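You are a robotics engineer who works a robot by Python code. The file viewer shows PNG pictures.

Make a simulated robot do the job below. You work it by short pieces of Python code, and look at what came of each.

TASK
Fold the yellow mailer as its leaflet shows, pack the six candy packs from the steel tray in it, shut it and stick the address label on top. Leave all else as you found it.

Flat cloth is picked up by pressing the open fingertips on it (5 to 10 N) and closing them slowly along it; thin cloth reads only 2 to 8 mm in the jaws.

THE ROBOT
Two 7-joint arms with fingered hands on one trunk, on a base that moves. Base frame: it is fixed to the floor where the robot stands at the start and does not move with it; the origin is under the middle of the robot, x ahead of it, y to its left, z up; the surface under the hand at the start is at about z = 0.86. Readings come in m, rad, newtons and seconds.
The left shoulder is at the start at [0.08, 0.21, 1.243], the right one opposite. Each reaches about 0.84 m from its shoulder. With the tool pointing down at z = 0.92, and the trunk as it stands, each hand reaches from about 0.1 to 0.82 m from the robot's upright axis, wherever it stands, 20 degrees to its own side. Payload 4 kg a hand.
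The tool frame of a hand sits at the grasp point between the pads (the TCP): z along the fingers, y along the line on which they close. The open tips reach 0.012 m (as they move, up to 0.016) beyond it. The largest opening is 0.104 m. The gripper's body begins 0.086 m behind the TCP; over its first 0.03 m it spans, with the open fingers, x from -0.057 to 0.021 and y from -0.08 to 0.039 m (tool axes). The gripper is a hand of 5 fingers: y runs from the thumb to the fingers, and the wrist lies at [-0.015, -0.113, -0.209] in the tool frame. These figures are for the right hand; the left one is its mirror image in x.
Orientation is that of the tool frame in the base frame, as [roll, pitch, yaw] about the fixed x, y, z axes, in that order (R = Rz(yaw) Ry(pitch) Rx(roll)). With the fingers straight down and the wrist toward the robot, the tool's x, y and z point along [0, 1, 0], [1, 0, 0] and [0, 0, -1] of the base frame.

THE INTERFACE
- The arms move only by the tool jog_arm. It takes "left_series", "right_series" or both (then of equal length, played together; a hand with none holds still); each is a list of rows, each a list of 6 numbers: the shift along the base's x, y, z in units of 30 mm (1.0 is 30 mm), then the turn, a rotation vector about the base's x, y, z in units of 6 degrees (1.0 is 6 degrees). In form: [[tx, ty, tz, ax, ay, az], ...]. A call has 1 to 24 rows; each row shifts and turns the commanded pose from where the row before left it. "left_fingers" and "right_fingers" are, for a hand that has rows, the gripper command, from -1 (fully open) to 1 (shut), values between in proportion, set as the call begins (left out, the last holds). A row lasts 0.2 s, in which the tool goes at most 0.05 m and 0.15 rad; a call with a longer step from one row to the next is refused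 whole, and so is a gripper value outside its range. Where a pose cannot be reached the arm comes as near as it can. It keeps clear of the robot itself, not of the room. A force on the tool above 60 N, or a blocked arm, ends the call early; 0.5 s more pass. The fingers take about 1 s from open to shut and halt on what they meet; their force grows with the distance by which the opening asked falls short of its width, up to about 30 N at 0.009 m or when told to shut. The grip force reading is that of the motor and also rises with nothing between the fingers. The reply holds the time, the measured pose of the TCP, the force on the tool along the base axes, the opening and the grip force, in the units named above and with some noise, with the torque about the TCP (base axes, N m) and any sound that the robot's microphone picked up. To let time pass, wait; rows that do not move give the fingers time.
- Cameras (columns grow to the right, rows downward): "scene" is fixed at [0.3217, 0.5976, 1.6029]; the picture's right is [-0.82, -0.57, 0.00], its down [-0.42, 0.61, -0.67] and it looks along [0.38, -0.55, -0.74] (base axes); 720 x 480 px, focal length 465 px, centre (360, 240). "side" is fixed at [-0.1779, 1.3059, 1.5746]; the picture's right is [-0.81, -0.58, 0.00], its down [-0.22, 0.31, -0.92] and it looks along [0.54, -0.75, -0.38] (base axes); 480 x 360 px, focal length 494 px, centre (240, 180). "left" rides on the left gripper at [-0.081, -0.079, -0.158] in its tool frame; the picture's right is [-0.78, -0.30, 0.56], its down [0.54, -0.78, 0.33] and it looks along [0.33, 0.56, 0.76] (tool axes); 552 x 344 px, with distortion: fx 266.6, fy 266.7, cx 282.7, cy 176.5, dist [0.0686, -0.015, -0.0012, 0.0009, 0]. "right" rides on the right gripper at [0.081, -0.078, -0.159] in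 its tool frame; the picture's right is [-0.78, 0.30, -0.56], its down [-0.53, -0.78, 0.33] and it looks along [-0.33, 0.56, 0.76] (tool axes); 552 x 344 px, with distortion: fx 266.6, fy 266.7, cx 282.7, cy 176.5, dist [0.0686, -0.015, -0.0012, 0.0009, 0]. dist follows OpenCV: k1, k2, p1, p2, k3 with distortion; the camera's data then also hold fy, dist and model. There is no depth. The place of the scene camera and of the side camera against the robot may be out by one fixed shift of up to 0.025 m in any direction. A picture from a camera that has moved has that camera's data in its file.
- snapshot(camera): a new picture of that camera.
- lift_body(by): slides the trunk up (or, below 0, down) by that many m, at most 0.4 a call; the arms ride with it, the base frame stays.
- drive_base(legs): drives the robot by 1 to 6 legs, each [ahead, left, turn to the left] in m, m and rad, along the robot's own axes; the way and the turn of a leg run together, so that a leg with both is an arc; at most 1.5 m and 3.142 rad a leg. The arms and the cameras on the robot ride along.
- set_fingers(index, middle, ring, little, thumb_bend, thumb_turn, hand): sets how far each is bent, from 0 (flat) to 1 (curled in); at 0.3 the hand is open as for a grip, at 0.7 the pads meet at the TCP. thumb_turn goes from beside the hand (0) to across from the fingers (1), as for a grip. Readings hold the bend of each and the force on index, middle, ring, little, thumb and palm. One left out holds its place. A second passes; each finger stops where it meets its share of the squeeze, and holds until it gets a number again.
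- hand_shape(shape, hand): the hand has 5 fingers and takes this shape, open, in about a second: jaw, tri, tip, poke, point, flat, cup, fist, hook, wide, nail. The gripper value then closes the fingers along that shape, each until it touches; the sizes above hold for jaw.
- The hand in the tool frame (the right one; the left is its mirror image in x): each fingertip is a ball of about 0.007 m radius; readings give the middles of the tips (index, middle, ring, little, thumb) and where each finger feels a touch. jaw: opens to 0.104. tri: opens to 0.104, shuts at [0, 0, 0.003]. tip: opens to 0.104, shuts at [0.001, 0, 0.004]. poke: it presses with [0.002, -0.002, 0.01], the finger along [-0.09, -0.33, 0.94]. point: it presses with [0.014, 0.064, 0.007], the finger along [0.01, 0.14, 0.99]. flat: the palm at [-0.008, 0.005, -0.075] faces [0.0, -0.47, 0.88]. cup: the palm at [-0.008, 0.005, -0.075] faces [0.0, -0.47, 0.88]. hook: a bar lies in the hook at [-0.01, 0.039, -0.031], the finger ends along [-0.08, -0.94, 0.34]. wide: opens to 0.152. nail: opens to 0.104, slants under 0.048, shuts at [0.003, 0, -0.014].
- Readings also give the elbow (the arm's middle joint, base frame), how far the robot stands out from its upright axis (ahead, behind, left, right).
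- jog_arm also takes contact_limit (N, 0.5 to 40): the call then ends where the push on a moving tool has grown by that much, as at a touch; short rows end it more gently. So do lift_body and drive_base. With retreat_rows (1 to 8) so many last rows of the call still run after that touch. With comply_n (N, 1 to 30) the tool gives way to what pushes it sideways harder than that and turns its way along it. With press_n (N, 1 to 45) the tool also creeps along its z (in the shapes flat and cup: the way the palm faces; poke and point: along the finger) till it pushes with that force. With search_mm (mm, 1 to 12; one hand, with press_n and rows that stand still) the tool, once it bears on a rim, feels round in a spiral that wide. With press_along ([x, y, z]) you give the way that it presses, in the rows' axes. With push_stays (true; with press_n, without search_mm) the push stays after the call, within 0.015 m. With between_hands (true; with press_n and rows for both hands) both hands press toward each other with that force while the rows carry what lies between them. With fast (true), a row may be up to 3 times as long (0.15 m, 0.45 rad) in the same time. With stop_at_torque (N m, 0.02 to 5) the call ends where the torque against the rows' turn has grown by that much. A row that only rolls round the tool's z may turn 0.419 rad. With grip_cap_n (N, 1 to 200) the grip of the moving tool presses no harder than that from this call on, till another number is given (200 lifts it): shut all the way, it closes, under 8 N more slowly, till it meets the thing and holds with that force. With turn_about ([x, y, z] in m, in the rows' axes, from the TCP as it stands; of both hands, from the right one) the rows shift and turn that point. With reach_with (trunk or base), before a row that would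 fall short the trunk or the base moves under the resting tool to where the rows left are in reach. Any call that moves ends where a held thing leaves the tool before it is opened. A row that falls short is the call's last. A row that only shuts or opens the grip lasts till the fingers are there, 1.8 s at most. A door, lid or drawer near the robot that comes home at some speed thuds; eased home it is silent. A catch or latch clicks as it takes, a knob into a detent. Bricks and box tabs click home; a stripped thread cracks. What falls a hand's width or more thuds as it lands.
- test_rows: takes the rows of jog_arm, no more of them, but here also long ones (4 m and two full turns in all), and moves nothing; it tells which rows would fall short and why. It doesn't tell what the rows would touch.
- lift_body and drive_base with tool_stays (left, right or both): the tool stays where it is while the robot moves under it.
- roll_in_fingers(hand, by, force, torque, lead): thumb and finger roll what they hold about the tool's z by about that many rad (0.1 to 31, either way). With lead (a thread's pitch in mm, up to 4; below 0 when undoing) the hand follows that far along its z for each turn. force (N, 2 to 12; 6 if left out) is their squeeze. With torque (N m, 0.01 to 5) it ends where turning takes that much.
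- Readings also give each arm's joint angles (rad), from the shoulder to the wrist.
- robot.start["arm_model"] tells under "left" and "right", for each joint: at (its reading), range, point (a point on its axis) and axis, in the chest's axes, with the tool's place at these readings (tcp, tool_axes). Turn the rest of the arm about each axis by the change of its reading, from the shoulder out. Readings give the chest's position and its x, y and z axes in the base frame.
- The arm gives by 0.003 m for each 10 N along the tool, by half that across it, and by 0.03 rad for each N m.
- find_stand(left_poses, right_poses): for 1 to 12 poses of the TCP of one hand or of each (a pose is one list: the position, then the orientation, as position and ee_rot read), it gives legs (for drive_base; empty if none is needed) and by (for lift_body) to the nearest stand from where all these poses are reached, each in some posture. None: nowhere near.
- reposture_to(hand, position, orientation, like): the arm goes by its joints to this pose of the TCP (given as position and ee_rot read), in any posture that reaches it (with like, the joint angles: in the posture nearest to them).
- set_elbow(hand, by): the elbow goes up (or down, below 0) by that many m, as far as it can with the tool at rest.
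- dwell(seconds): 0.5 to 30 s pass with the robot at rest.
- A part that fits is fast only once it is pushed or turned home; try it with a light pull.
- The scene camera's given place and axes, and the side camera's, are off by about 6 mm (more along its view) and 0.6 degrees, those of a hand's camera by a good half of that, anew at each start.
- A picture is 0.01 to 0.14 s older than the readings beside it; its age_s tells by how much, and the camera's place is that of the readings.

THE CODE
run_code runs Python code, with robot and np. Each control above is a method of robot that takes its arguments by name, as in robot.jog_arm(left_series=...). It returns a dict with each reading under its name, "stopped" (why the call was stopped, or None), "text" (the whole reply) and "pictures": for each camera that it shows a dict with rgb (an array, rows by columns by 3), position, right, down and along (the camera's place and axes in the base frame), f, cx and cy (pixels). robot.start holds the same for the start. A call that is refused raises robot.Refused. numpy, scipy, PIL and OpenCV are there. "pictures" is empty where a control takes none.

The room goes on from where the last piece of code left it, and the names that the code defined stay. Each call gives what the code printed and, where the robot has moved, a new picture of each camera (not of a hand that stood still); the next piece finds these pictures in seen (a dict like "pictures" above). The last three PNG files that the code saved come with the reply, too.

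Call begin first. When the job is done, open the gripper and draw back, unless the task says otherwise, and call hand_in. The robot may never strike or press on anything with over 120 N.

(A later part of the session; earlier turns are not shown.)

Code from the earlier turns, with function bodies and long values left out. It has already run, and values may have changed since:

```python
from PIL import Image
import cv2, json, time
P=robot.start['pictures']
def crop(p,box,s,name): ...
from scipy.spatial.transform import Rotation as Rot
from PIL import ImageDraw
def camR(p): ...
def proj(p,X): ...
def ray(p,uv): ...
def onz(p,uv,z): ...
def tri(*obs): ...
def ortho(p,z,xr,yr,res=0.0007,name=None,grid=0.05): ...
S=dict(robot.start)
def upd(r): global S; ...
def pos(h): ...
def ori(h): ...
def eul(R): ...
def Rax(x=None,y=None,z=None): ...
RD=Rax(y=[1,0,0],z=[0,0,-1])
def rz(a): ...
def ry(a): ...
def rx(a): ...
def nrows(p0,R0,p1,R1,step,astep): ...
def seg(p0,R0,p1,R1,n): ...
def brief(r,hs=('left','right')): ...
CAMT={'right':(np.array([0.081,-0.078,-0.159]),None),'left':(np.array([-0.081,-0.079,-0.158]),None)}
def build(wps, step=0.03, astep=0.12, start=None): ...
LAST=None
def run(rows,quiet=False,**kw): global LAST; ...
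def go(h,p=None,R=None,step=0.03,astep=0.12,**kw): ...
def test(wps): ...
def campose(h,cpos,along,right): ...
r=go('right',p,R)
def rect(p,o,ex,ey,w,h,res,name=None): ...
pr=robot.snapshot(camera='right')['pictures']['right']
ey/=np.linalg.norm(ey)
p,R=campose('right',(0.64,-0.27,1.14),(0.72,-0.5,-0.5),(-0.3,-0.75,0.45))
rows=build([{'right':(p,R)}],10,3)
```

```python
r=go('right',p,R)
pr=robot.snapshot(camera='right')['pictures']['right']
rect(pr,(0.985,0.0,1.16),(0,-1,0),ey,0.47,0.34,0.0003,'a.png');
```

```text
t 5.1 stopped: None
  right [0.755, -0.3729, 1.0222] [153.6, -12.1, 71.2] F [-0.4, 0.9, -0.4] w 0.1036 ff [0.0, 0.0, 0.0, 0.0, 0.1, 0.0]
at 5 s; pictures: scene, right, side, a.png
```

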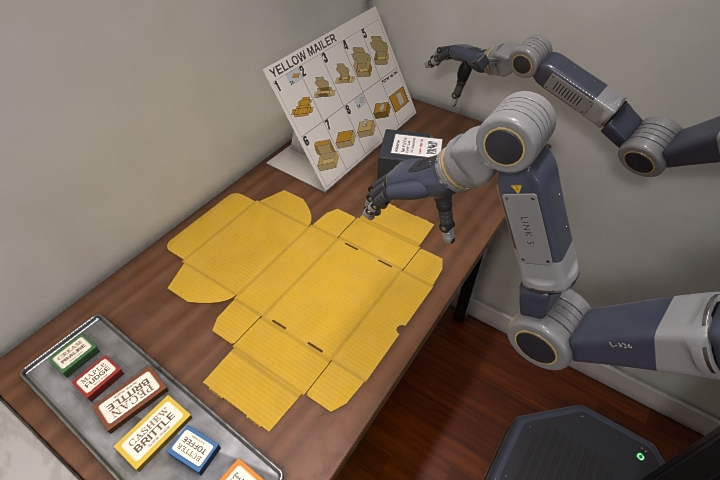

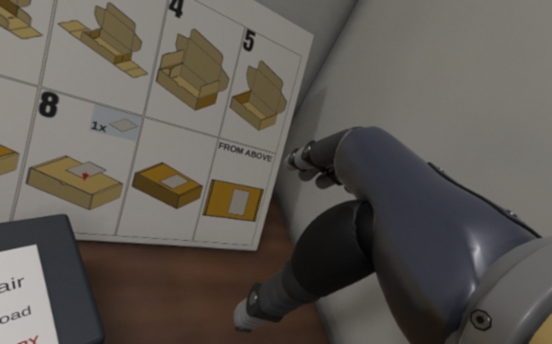

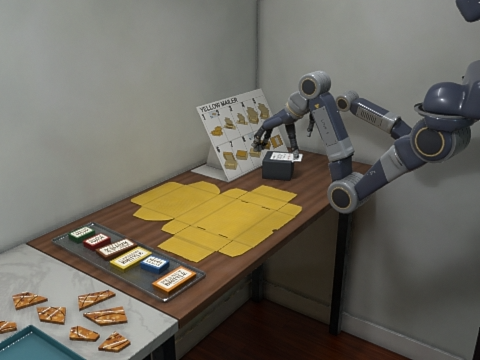

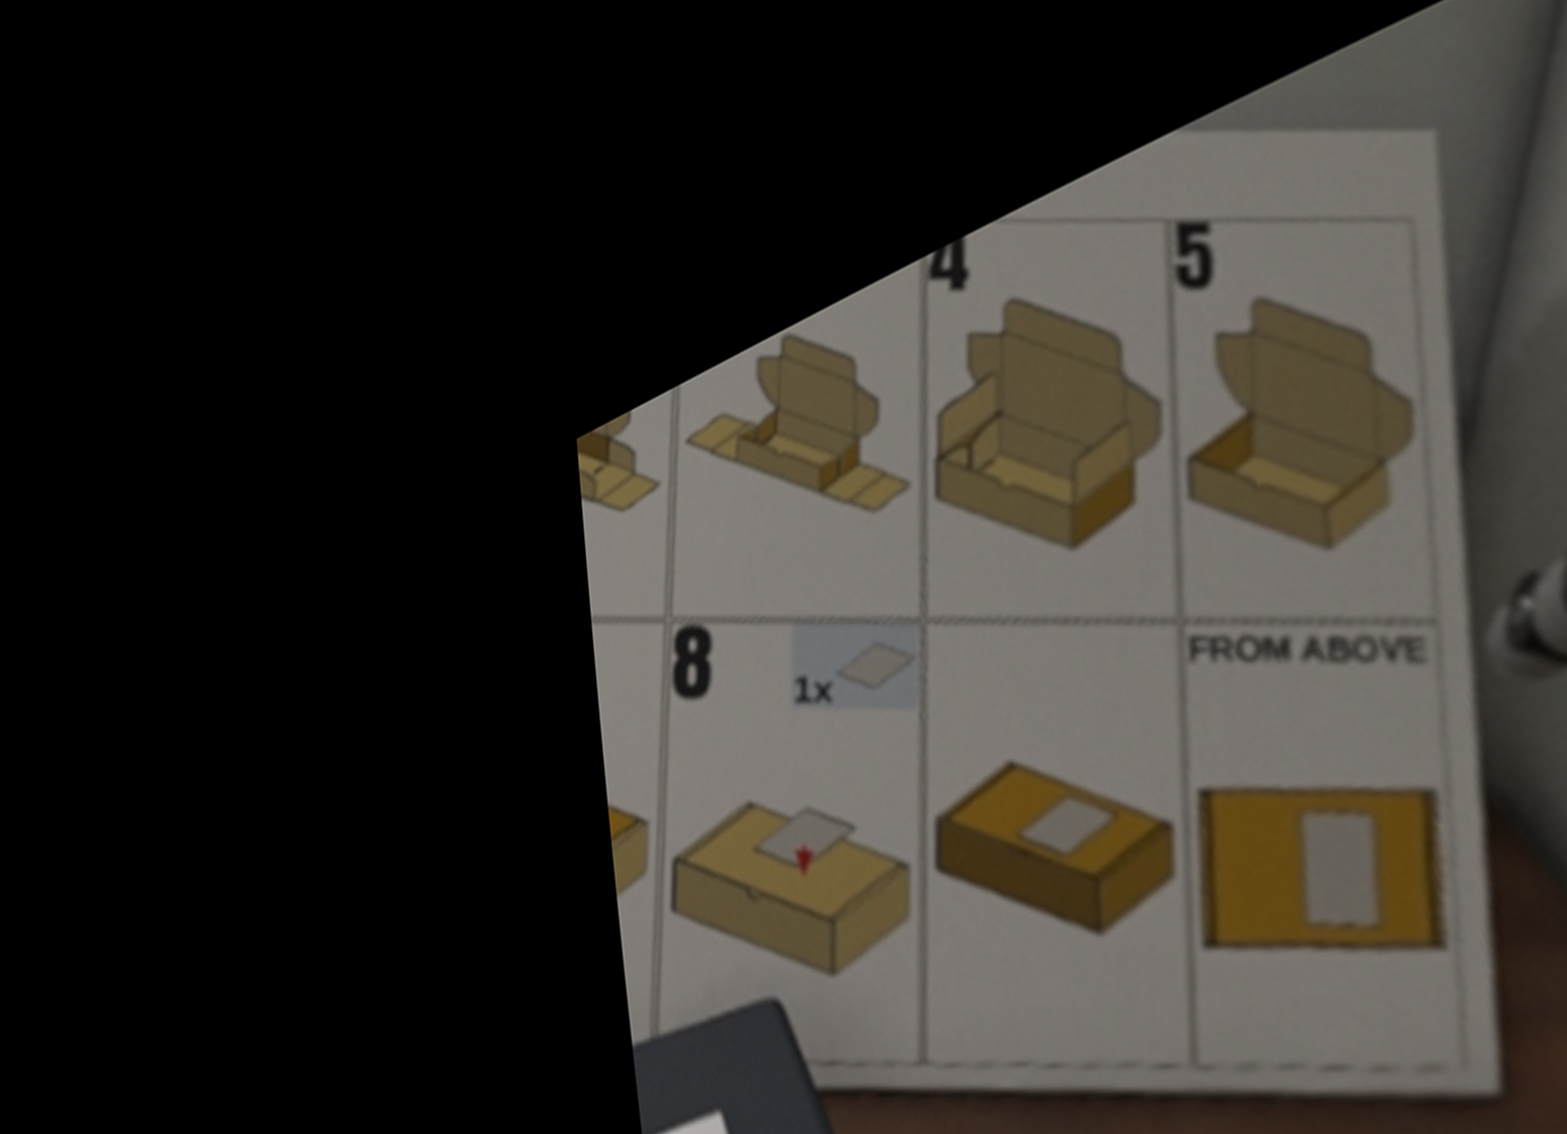

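```python
VIEWS={}
def snap(c,key=None):
    p=robot.snapshot(camera=c)['pictures'][c]
    if key: VIEWS[key]=p
    return p
def save(p,name,s=2,box=None):
    im=Image.fromarray(np.asarray(p['rgb'],np.uint8))
    if box: im=im.crop(box)
    im.resize((int(im.width*s),int(im.height*s)),Image.BICUBIC).save(name)
r=go('right',(0.60,-0.27,1.06),RD*rz(0),quiet=True)
r=go('right',(0.56,-0.27,1.0),rz(15)*RD)
save(snap('right','disp1'),'a.png',2.5)
r=go('right',(0.56,-0.14,0.96),rz(30)*ry(-15)*RD)
save(snap('right','disp2'),'b.png',2.5)
```

```text
t 8.0 stopped: None
  right [0.56, -0.2703, 1.0023] [179.8, -0.1, 105.3] F [-0.3, 0.9, 0.5] w 0.1036 ff [0.1, 0.1, 0.0, 0.0, 0.0, 0.1]
t 9.5 stopped: None
  right [0.5619, -0.1422, 0.9564] [165.2, -0.3, 119.8] F [0.6, -0.3, 0.2] w 0.1036 ff [0.1, 0.0, 0.0, 0.1, 0.0, 0.0]
at 10 s; pictures: scene, right, side, a.png, b.png
```

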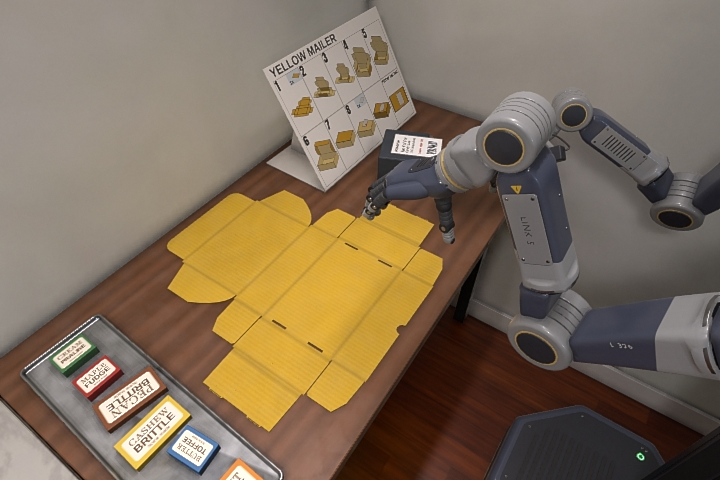

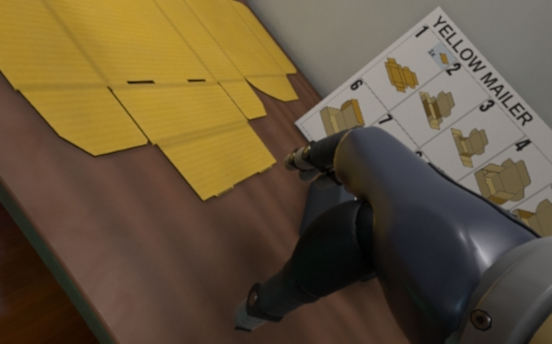

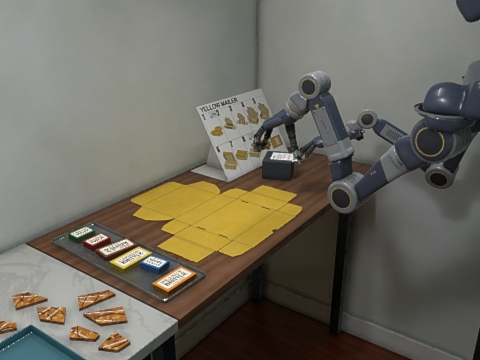

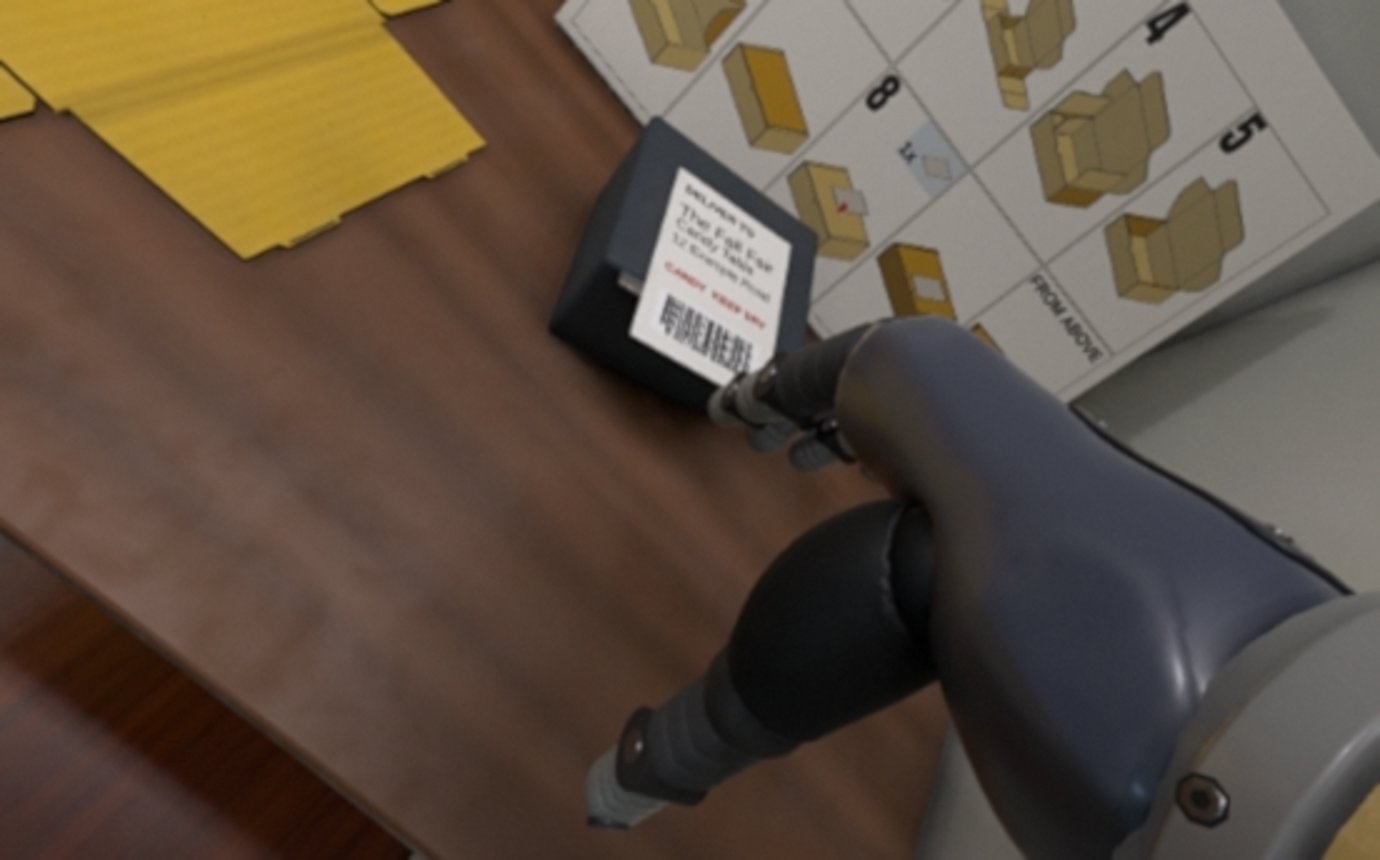

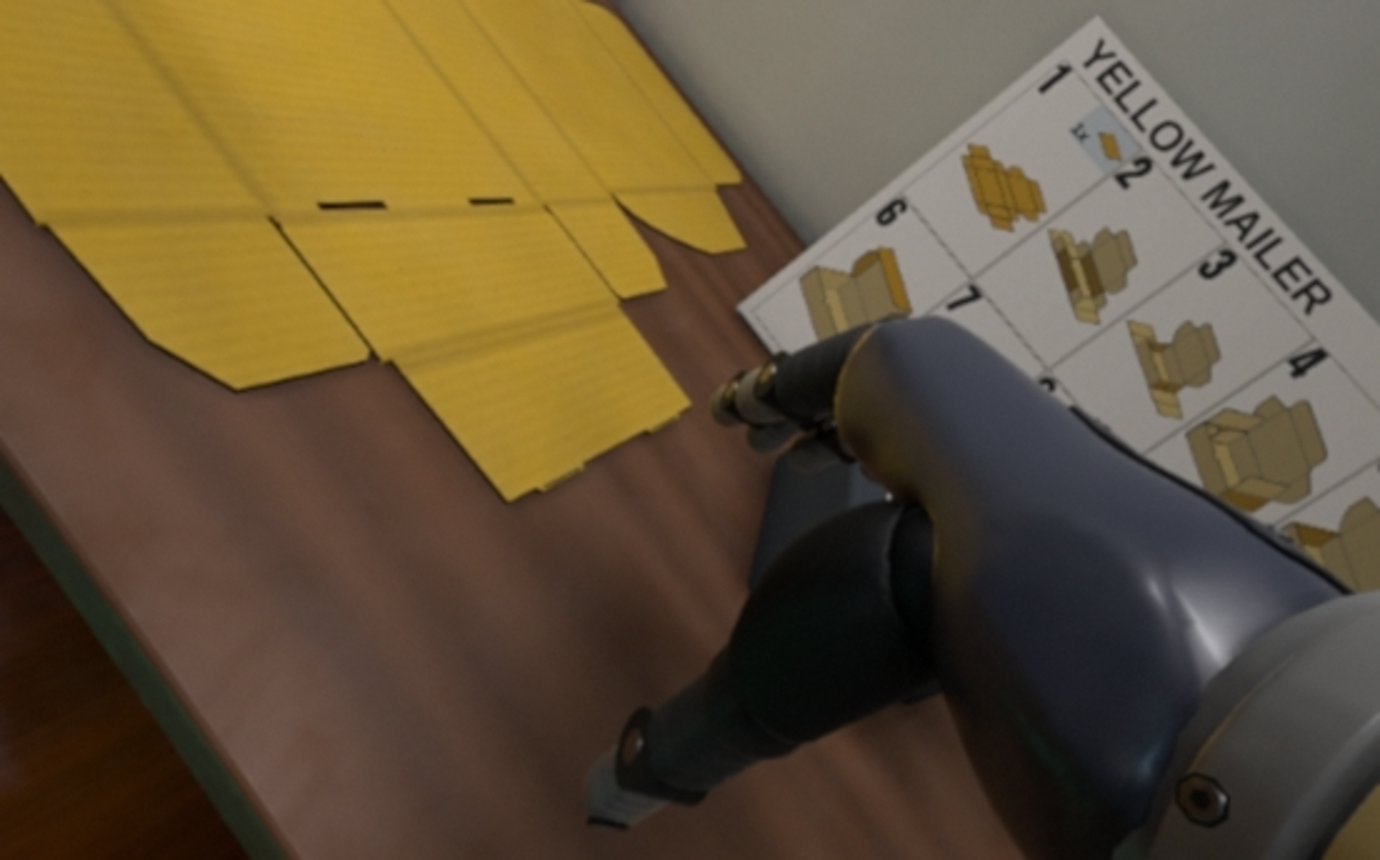

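```python
r=go('right',(0.52,-0.18,1.10),RD,quiet=True)
r=upd(robot.drive_base(legs=[[0,0.2,0]])); print(r['text'])
FT={}
for sh in ['jaw','tri','tip','nail','poke','point','flat','hook','fist','wide','cup']:
    r=upd(robot.hand_shape(shape=sh,hand='right'))
    print(sh,r['right_bend'],r['right_fingertips'],r['right_gripper_width'])
r=upd(robot.hand_shape(shape='jaw',hand='right'))
```

```text
t: 13.3
left_position: [0.5347, 0.3668, 1.1018]
left_ee_rot: [-3.14, 0.0, 1.572]
left_ft_force: [0.0, 0.3, 0.2]
left_moment: [0.02, -0.04, -0.02]
left_gripper_width: 0.1036
left_grasp_force: 0.0
left_shape: jaw
left_bend: [0.3, 0.3, 0.3, 0.3, 0.3, 0.97]
left_finger forces: [0.0, 0.0, 0.1, 0.0, 0.1, 0.1]
left_fingertips: [[-0.006, 0.0586, 0.0029], [0.0111, 0.0589, 0.0042], [0.0281, 0.0597, -0.0001], [0.0431, 0.0573, -0.0192], [0.0008, -0.0587, 0.0019]]
left_joint angles: [-0.164, 0.888, 0.079, 1.782, -0.131, -2.018, -0.002]
left_elbow: [0.297, 0.3743, 1.0385]
right_position: [0.5194, 0.0277, 1.1024]
right_ee_rot: [3.141, 0.003, 1.573]
right_ft_force: [-0.2, -0.1, 0.1]
right_moment: [0.0, -0.04, 0.0]
right_gripper_width: 0.1036
right_grasp_force: 0.0
right_shape: jaw
right_bend: [0.3, 0.3, 0.3, 0.3, 0.3, 0.97]
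right_finger forces: [0.1, 0.0, 0.0, 0.1, 0.1, 0.0]
right_fingertips: [[0.0063, 0.0581, 0.0031], [-0.0112, 0.0586, 0.004], [-0.0279, 0.0584, -0.0004], [-0.0434, 0.0577, -0.0199], [0.0003, -0.0587, 0.002]]
right_joint angles: [0.454, 1.004, -0.639, 1.843, 0.492, -1.962, 0.483]
right_elbow: [0.2917, -0.1234, 1.0679]
trunk travel left (down, up): [-0.617, 0.223]
robot x, y, heading: [-0.0013, 0.2043, 0.002]
stands out: [0.61, 0.27, 0.285, 0.396]
chest position: [0.0026, 0.2058, 1.2427]
chest axes: [[1.0, 0.0, -0.0029], [0.0, 1.0, -0.0008], [0.0029, 0.0008, 1.0]]
jaw [0.3, 0.3, 0.3, 0.3, 0.3, 0.97] [[0.0063, 0.0581, 0.0031], [-0.0112, 0.0586, 0.004], [-0.0279, 0.0584, -0.0004], [-0.0434, 0.0577, -0.0199], [0.0003, -0.0587, 0.002]] 0.1036
tri [0.31, 0.3, 0.92, 0.92, 0.3, 0.97] [[0.0096, 0.0578, 0.0029], [-0.009, 0.0591, 0.0039], [-0.0257, -0.0064, -0.051], [-0.0361, -0.0095, -0.0549], [0.0003, -0.0587, 0.002]] 0.1019
tip [0.31, 0.9, 0.95, 0.96, 0.3, 0.97] [[0.0008, 0.0572, 0.0026], [-0.0089, -0.0037, -0.0417], [-0.0254, -0.0072, -0.0552], [-0.0362, -0.0095, -0.0615], [0.0003, -0.0587, 0.002]] 0.1018
nail [0.31, 0.93, 0.95, 0.96, 0.3, 0.97] [[0.0008, 0.0572, 0.0026], [-0.0097, -0.0042, -0.0466], [-0.0254, -0.0072, -0.0552], [-0.0362, -0.0095, -0.0615], [-0.0001, -0.0598, 0.0023]] 0.1018
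poke [0.69, 0.9, 0.93, 0.92, 1.0, 0.94] [[0.0025, 0.0041, 0.004], [-0.0086, -0.0031, -0.042], [-0.0243, -0.0073, -0.051], [-0.0395, -0.009, -0.0553], [0.0109, 0.0, -0.0387]] 0.0001
point [0.26, 0.96, 0.98, 0.96, 0.99, 0.6] [[0.0139, 0.0659, -0.0004], [-0.0105, -0.008, -0.0526], [-0.025, -0.0102, -0.0594], [-0.0383, -0.0108, -0.0612], [0.0173, 0.0331, -0.0266]] 0.0001
flat [0.01, 0.03, 0.05, 0.16, 0.33, 0.09] [[0.0117, 0.0949, -0.0235], [-0.0109, 0.1012, -0.0148], [-0.032, 0.0916, -0.0169], [-0.0564, 0.0663, -0.0275], [0.0436, 0.0563, -0.0474]] 0.0958
hook [0.59, 0.51, 0.53, 0.62, 0.74, 0.12] [[0.0079, 0.0328, -0.0158], [-0.011, 0.0391, -0.01], [-0.0282, 0.0354, -0.0135], [-0.0475, 0.0252, -0.0275], [0.0489, 0.0486, -0.0421]] 0.04
fist [0.97, 0.99, 0.98, 0.96, 0.9, 0.65] [[0.0048, -0.0066, -0.0536], [-0.0089, -0.0066, -0.0543], [-0.0251, -0.0106, -0.0588], [-0.0384, -0.0109, -0.0607], [0.0211, 0.0219, -0.019]] 0.0
wide [0.16, 0.18, 0.21, 0.15, 0.0, 0.82] [[0.0062, 0.0801, -0.013], [-0.0104, 0.0778, -0.0115], [-0.0279, 0.0725, -0.0106], [-0.0464, 0.0685, -0.0279], [0.0025, -0.081, -0.0121]] 0.1267
cup [0.0, 0.0, 0.0, 0.0, 0.33, 0.28] [[0.0193, 0.0974, -0.0286], [-0.01, 0.1076, -0.0213], [-0.0388, 0.1017, -0.0278], [-0.0604, 0.0762, -0.0382], [0.0593, 0.0328, -0.0321]] 0.0588
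at 26 s; pictures: scene, right, left, side
```

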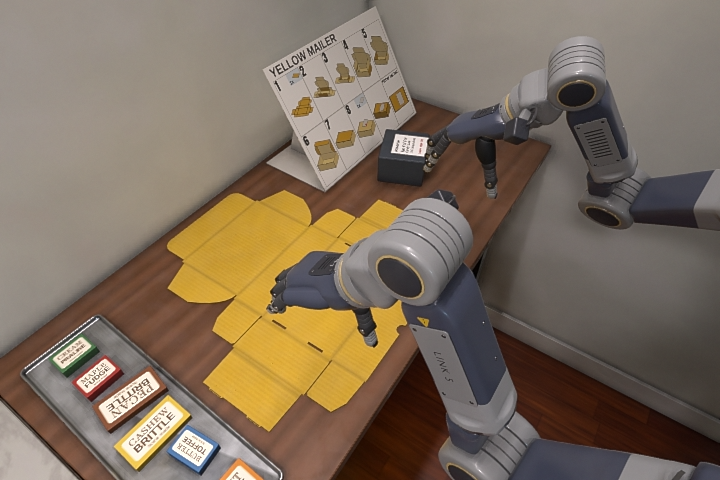

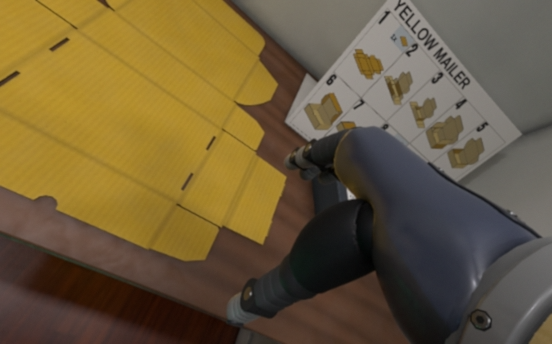

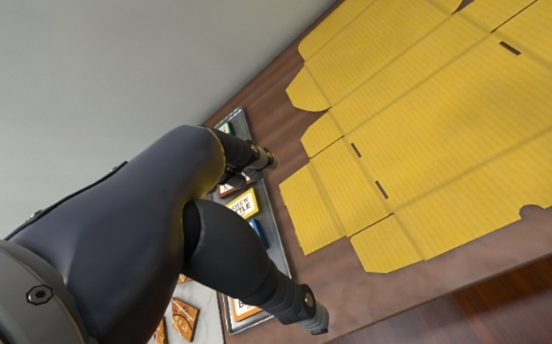

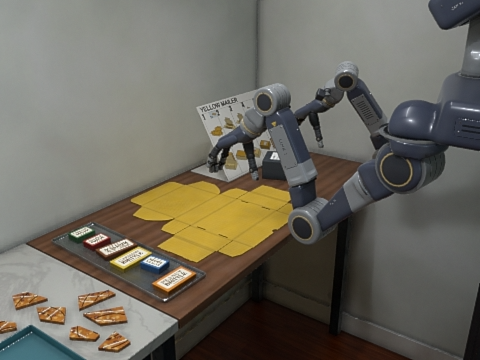

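```python
R=rz(-45)*ry(-40)*RD
p=np.array([0.60,0.26,1.10])
rows=build([{'left':(p,R)}],10,3); print(robot.test_rows(left_series=rows['left'])['text'])
cp=p+R.apply(CAMT['left'][0]); Rc=CAMT['left'][1]@R.as_matrix().T
pp=dict(P['left']); pp.update(position=cp,right=Rc[0],down=Rc[1],along=Rc[2])
print(cp,proj(pp,[pos('right'),pos('right')+RD.apply([0,0.06,0]),pos('right')+RD.apply([0,-0.06,0]),pos('right')+RD.apply([-0.015,-0.113,-0.209])]))
for yaw in (-55,-65,-75):
  for pit in (-40,-50):
    R=rz(yaw)*ry(pit)*RD
    cp=p+R.apply(CAMT['left'][0]); Rc=CAMT['left'][1]@R.as_matrix().T
    pp=dict(P['left']); pp.update(position=cp,right=Rc[0],down=Rc[1],along=Rc[2])
    print(yaw,pit,cp.round(2),proj(pp,[pos('right'),pos('right')+RD.apply([0,0.06,0]),pos('right')+RD.apply([0,-0.06,0]),pos('right')+RD.apply([-0.015,-0.113,-0.209])]).round().tolist())
```

```text
every row is in reach
left fingertips at the last pose, as now bent (base frame): [[0.628, 0.225, 1.135], [0.641, 0.236, 1.135], [0.652, 0.249, 1.139], [0.652, 0.27, 1.152], [0.569, 0.293, 1.061]]
[0.42833961 0.31879911 1.1709171 ] [[ 527.12105566   11.95906992]
 [ 446.8555975    54.14385694]
 [ 660.65277591  -57.64669041]
 [ 734.02834122 -968.4983736 ]]
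-55 -40 [0.44 0.35 1.17] [[472.0, 38.0], [409.0, 74.0], [566.0, -16.0], [544.0, -531.0]]
-55 -50 [0.44 0.36 1.14] [[485.0, 61.0], [424.0, 97.0], [578.0, 7.0], [515.0, -373.0]]
-65 -40 [0.46 0.37 1.17] [[428.0, 61.0], [378.0, 92.0], [498.0, 18.0], [453.0, -337.0]]
-65 -50 [0.45 0.38 1.14] [[443.0, 85.0], [393.0, 115.0], [512.0, 43.0], [453.0, -241.0]]
-75 -40 [0.48 0.4  1.17] [[393.0, 81.0], [351.0, 109.0], [447.0, 45.0], [396.0, -228.0]]
-75 -50 [0.48 0.41 1.14] [[409.0, 105.0], [366.0, 132.0], [462.0, 70.0], [407.0, -152.0]]
at 26 s; pictures: scene, side
```

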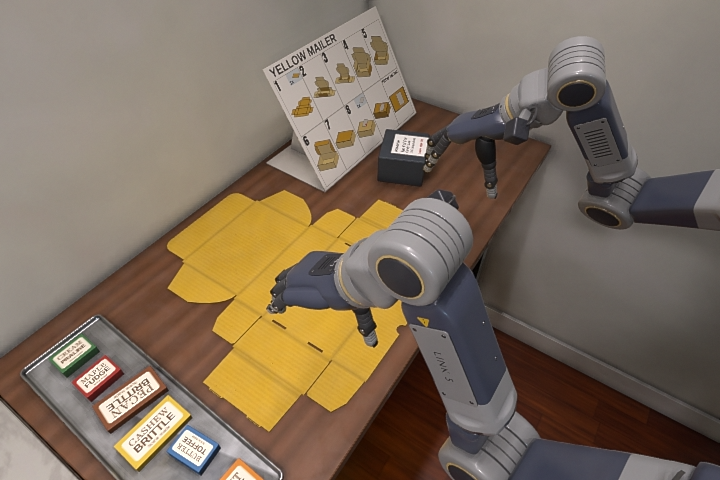

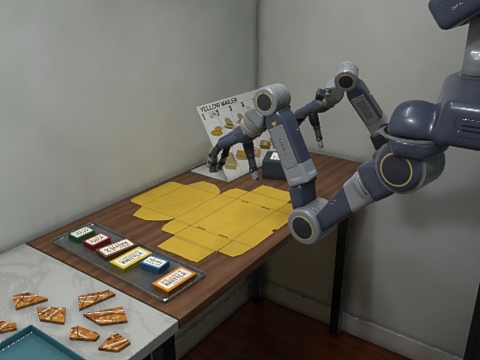

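```python
R=rz(-65)*ry(-55)*RD; p=np.array([0.66,0.24,1.12])
w={'left':(p,R),'right':((0.56,0.09,1.03),RD)}
cp=p+R.apply(CAMT['left'][0]); print(cp)
r=run(build([w]))
def profile(pic,h='right',res=0.0004,x=0.0):
    R=ori(h); o=pos(h)+R.apply([x,0.13,-0.17])
    im=rect(pic,o,R.apply([0,-1,0]),R.apply([0,0,1]),0.26,0.2,res)
    I=Image.fromarray(im); d=ImageDraw.Draw(I,'RGBA')
    for y in np.arange(-0.12,0.13,0.02):
        c=(0.13-y)/res; d.line([(c,0),(c,I.height)],fill=(0,255,255,50)); d.text((c+2,2),f'{y:.2f}',fill=(0,255,255,255))
    for z in np.arange(-0.16,0.03,0.02):
        c=(z+0.17)/res; d.line([(0,c),(I.width,c)],fill=(0,255,255,50)); d.text((2,c-11),f'{z:.2f}',fill=(0,255,255,255))
    for t in S[h+'_fingertips']:
        c=((0.13-t[1])/res,(t[2]+0.17)/res); d.ellipse([c[0]-2,c[1]-2,c[0]+2,c[1]+2],fill=(255,0,0,255))
    return I
def montage(ims,cols,name):
    w=max(i.width for i in ims);h=max(i.height for i in ims); M=Image.new('RGB',(w*cols,h*((len(ims)+cols-1)//cols)))
    for k,i in enumerate(ims): M.paste(i,((k%cols)*w,(k//cols)*h))
    M.save(name)
ims=[]
ims.append(profile(snap('left')))
for sh in ['flat','point']:
    upd(robot.hand_shape(shape=sh,hand='right')); ims.append(profile(snap('left')))
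upd(robot.hand_shape(shape='nail',hand='right'))
Z=[[0]*6]
for g in (0.2,0.6,1.0):
    upd(robot.jog_arm(right_series=Z*5,right_fingers=g)); ims.append(profile(snap('left'))); print(g,S['right_fingertips'],S['right_gripper_width'],S['right_bend'])
montage(ims,3,'a.png')
```

```text
[0.51339213 0.36556694 1.14632364]
t 30.0 stopped: None
  left [0.6609, 0.2403, 1.1203] [125.1, -0.2, 25.1] F [0.2, 0.1, -0.7] w 0.1036 ff [0.0, 0.0, 0.1, 0.0, 0.0, 0.1]
  right [0.5599, 0.0893, 1.0307] [180.0, 0.1, 90.1] F [-0.7, -0.4, -0.1] w 0.1016 ff [0.0, 0.0, 0.0, 0.0, 0.1, 0.0]
0.2 [[0.0011, 0.0282, -0.0131], [-0.0088, -0.004, -0.0473], [-0.0243, -0.0071, -0.0542], [-0.0354, -0.0074, -0.0623], [0.0013, -0.0287, -0.0149]] 0.041 [0.63, 0.93, 0.95, 0.96, 0.42, 1.0]
0.6 [[0.0031, 0.0171, -0.0137], [-0.0088, -0.004, -0.0473], [-0.0243, -0.0071, -0.0542], [-0.0354, -0.0074, -0.0623], [0.002, -0.0183, -0.0146]] 0.0206 [0.72, 0.93, 0.95, 0.96, 0.5, 1.0]
1.0 [[0.0036, 0.003, -0.0141], [-0.0083, -0.0039, -0.0534], [-0.0241, -0.0074, -0.0618], [-0.036, -0.0076, -0.0664], [0.0015, -0.0068, -0.0149]] 0.0002 [0.77, 0.98, 0.99, 1.0, 0.52, 1.0]
at 40 s; pictures: scene, right, left, side, a.png
```

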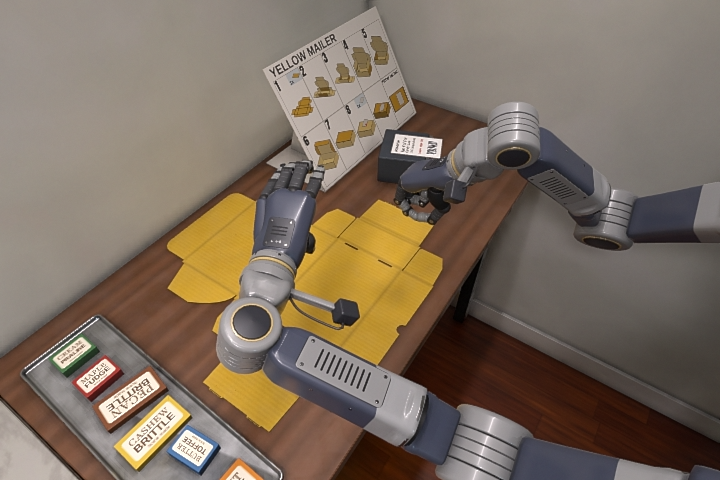

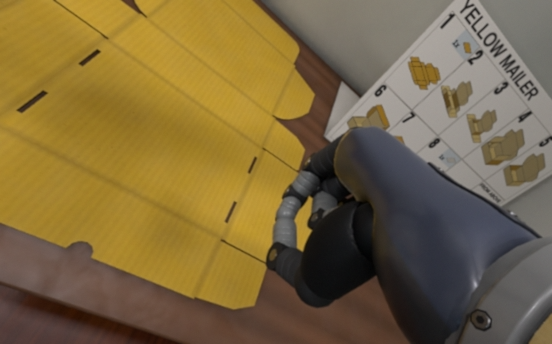

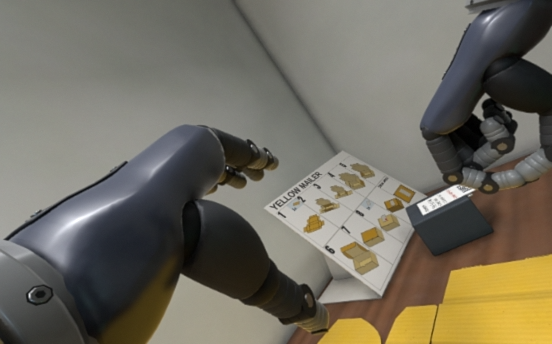

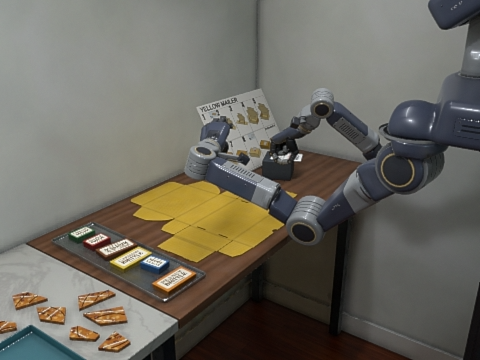

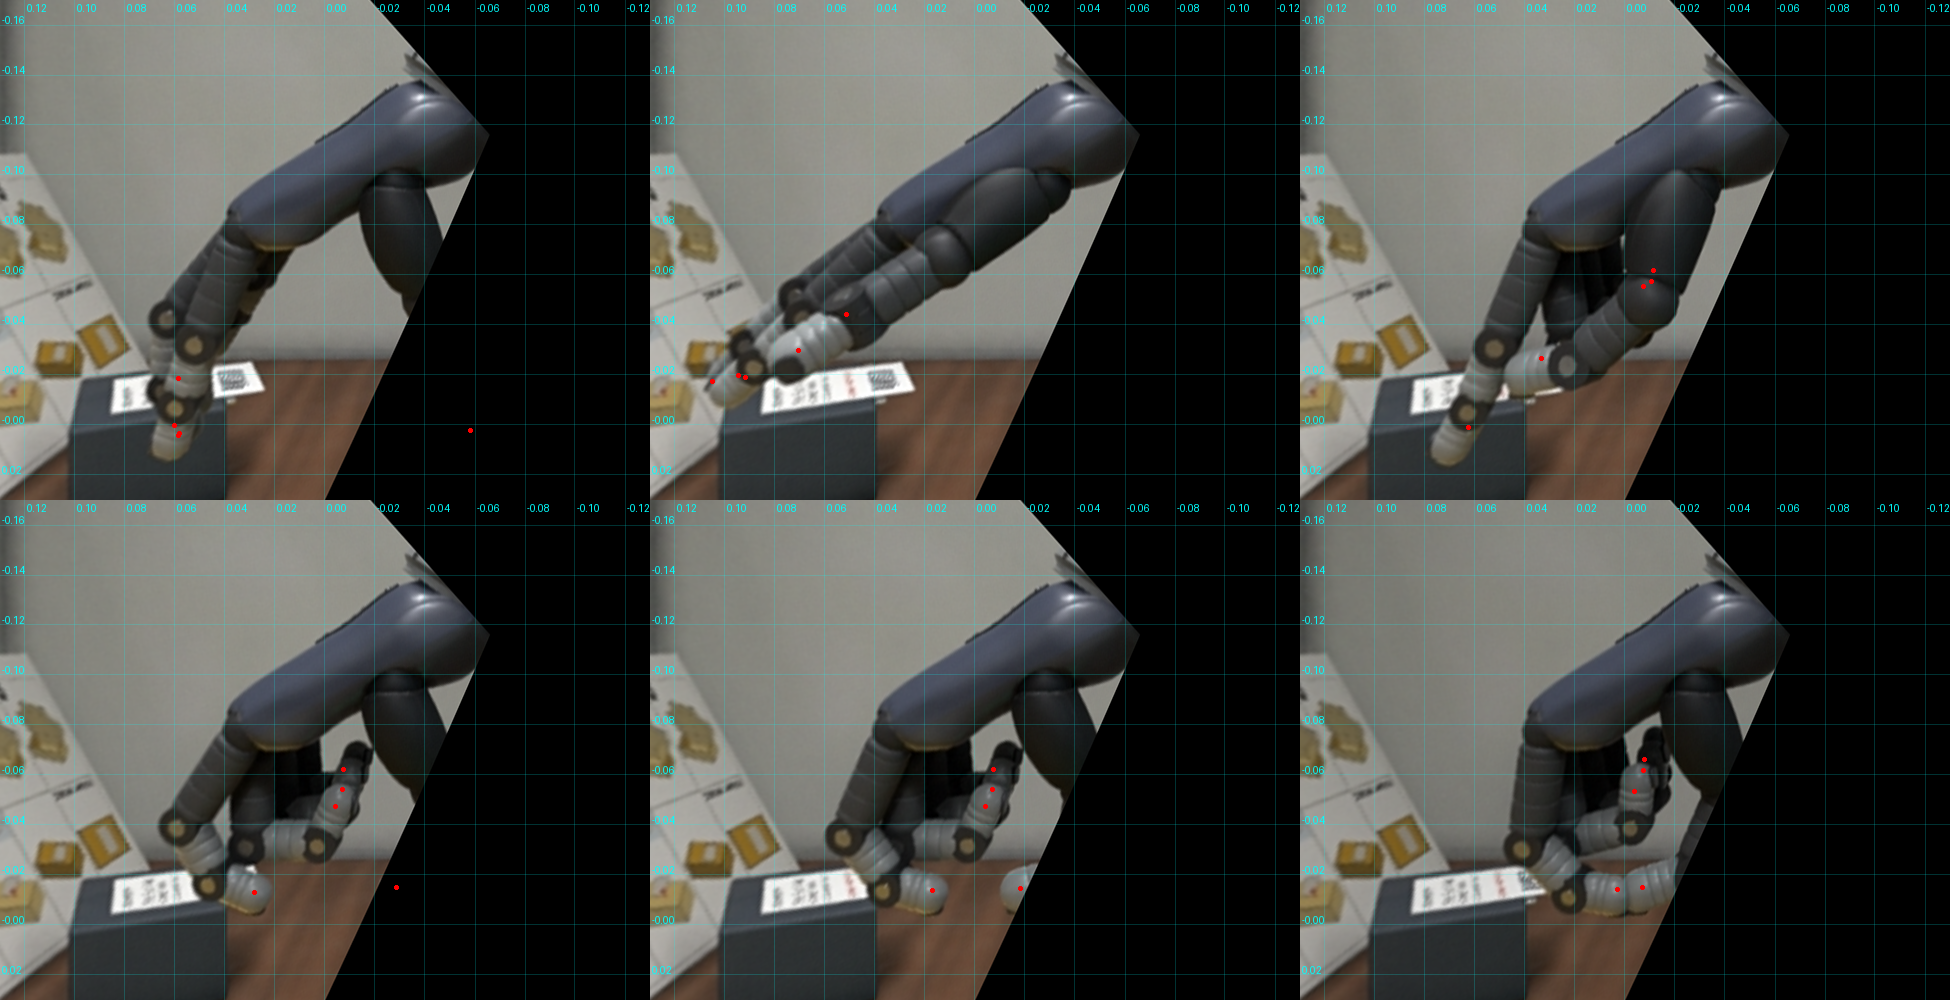

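```python
upd(robot.jog_arm(right_series=Z*5,right_fingers=-1))
upd(robot.hand_shape(shape='jaw',hand='right'))
upd(robot.set_fingers(thumb_bend=0.0,thumb_turn=0.0,hand='right'))
FP={}
ims=[]
for b in np.round(np.arange(0,1.01,0.1),1):
    upd(robot.set_fingers(index=b,middle=b,ring=b,little=b,hand='right'))
    FP[b]=np.array(S['right_fingertips'][:4]); print(b,S['right_bend'][:4],S['right_fingertips'][:4])
    if b in (0,0.2,0.4,0.5,0.7,1.0): ims.append(profile(snap('left')))
montage(ims,3,'a.png')
upd(robot.set_fingers(index=0,middle=0,ring=0,little=0,hand='right'))
TP={}
for tt in (0,0.33,0.66,1.0):
    for b in (0,0.3,0.5,0.7,1.0):
        upd(robot.set_fingers(thumb_bend=b,thumb_turn=tt,hand='right'))
        TP[(tt,b)]=np.array(S['right_fingertips'][4]); print(tt,b,S['right_bend'][4:],S['right_fingertips'][4])
upd(robot.hand_shape(shape='jaw',hand='right'));
```

```text
0.0 [0.17, 0.04, 0.0, 0.07] [[0.0094, 0.076, -0.0063], [-0.0112, 0.1007, -0.0152], [-0.0334, 0.0973, -0.023], [-0.0524, 0.0715, -0.0307]]
0.1 [0.1, 0.1, 0.1, 0.09] [[0.0099, 0.0851, -0.0126], [-0.0103, 0.0917, -0.0068], [-0.0311, 0.0861, -0.0131], [-0.05, 0.0692, -0.0289]]
0.2 [0.2, 0.2, 0.2, 0.2] [[0.0084, 0.073, -0.0043], [-0.0114, 0.0766, 0.0011], [-0.0286, 0.073, -0.0051], [-0.0466, 0.0639, -0.0236]]
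0.3 [0.32, 0.3, 0.3, 0.29] [[0.0059, 0.0581, 0.003], [-0.011, 0.0587, 0.0034], [-0.0277, 0.0599, -0.0001], [-0.0443, 0.057, -0.0201]]
0.4 [0.39, 0.4, 0.4, 0.39] [[0.0063, 0.0475, 0.0035], [-0.011, 0.0458, 0.0039], [-0.0279, 0.0466, 0.0001], [-0.0427, 0.0471, -0.0139]]
0.5 [0.5, 0.5, 0.5, 0.41] [[0.0064, 0.0328, 0.0031], [-0.011, 0.0325, 0.004], [-0.0279, 0.0342, -0.0007], [-0.0448, 0.0448, -0.014]]
0.6 [0.6, 0.6, 0.6, 0.5] [[0.0056, 0.0196, 0.0041], [-0.0119, 0.0217, 0.0044], [-0.0289, 0.0211, 0.0004], [-0.0458, 0.0338, -0.0114]]
0.7 [0.69, 0.7, 0.7, 0.68] [[0.0064, 0.0067, 0.0045], [-0.0109, 0.007, 0.0033], [-0.0268, 0.0079, 0.0], [-0.0411, 0.012, -0.0125]]
0.8 [0.76, 0.79, 0.8, 0.76] [[0.0046, -0.0057, -0.0054], [-0.0101, -0.0094, -0.0146], [-0.0249, -0.0114, -0.0189], [-0.0411, -0.0029, -0.0204]]
0.9 [0.84, 0.9, 0.9, 0.86] [[0.0041, -0.0152, -0.0246], [-0.0097, -0.0134, -0.0395], [-0.0236, -0.017, -0.043], [-0.0326, -0.015, -0.0392]]
1.0 [0.93, 1.0, 1.0, 0.96] [[0.0036, -0.0156, -0.0452], [-0.0091, -0.0072, -0.0582], [-0.0242, -0.0089, -0.063], [-0.0319, -0.0149, -0.0591]]
0 0 [0.0, 0.03] [0.1078, -0.0465, -0.0901]
0 0.3 [0.29, 0.01] [0.1077, -0.0277, -0.0793]
0 0.5 [0.4, 0.11] [0.1024, -0.0077, -0.0703]
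0 0.7 [0.34, 0.13] [0.0925, 0.0148, -0.0653]
0 1.0 [1.0, 0.25] [0.0494, 0.0417, -0.0508]
0.33 0 [0.19, 0.29] [0.0898, -0.0545, -0.0419]
0.33 0.3 [0.29, 0.32] [0.0893, -0.0483, -0.0378]
0.33 0.5 [0.4, 0.29] [0.0826, -0.0245, -0.0316]
0.33 0.7 [0.76, 0.3] [0.0733, 0.0026, -0.0263]
0.33 1.0 [1.0, 0.28] [0.0371, 0.0375, -0.0412]
0.66 0 [0.09, 0.36] [0.0779, -0.0659, -0.0325]
0.66 0.3 [0.3, 0.65] [0.0507, -0.0605, -0.0089]
0.66 0.5 [0.32, 0.74] [0.0481, -0.0487, -0.0049]
0.66 0.7 [0.77, 0.54] [0.0425, -0.012, -0.0019]
0.66 1.0 [1.0, 0.25] [0.0299, 0.0362, -0.037]
1.0 0 [0.08, 0.35] [0.0798, -0.0652, -0.0356]
1.0 0.3 [0.3, 0.86] [0.0205, -0.0611, -0.0003]
1.0 0.5 [0.32, 1.0] [-0.0016, -0.0453, 0.0044]
1.0 0.7 [0.32, 1.0] [-0.0027, -0.0152, 0.0045]
1.0 1.0 [0.77, 0.83] [0.005, 0.0185, -0.0043]
at 84 s; pictures: scene, right, side, a.png
```

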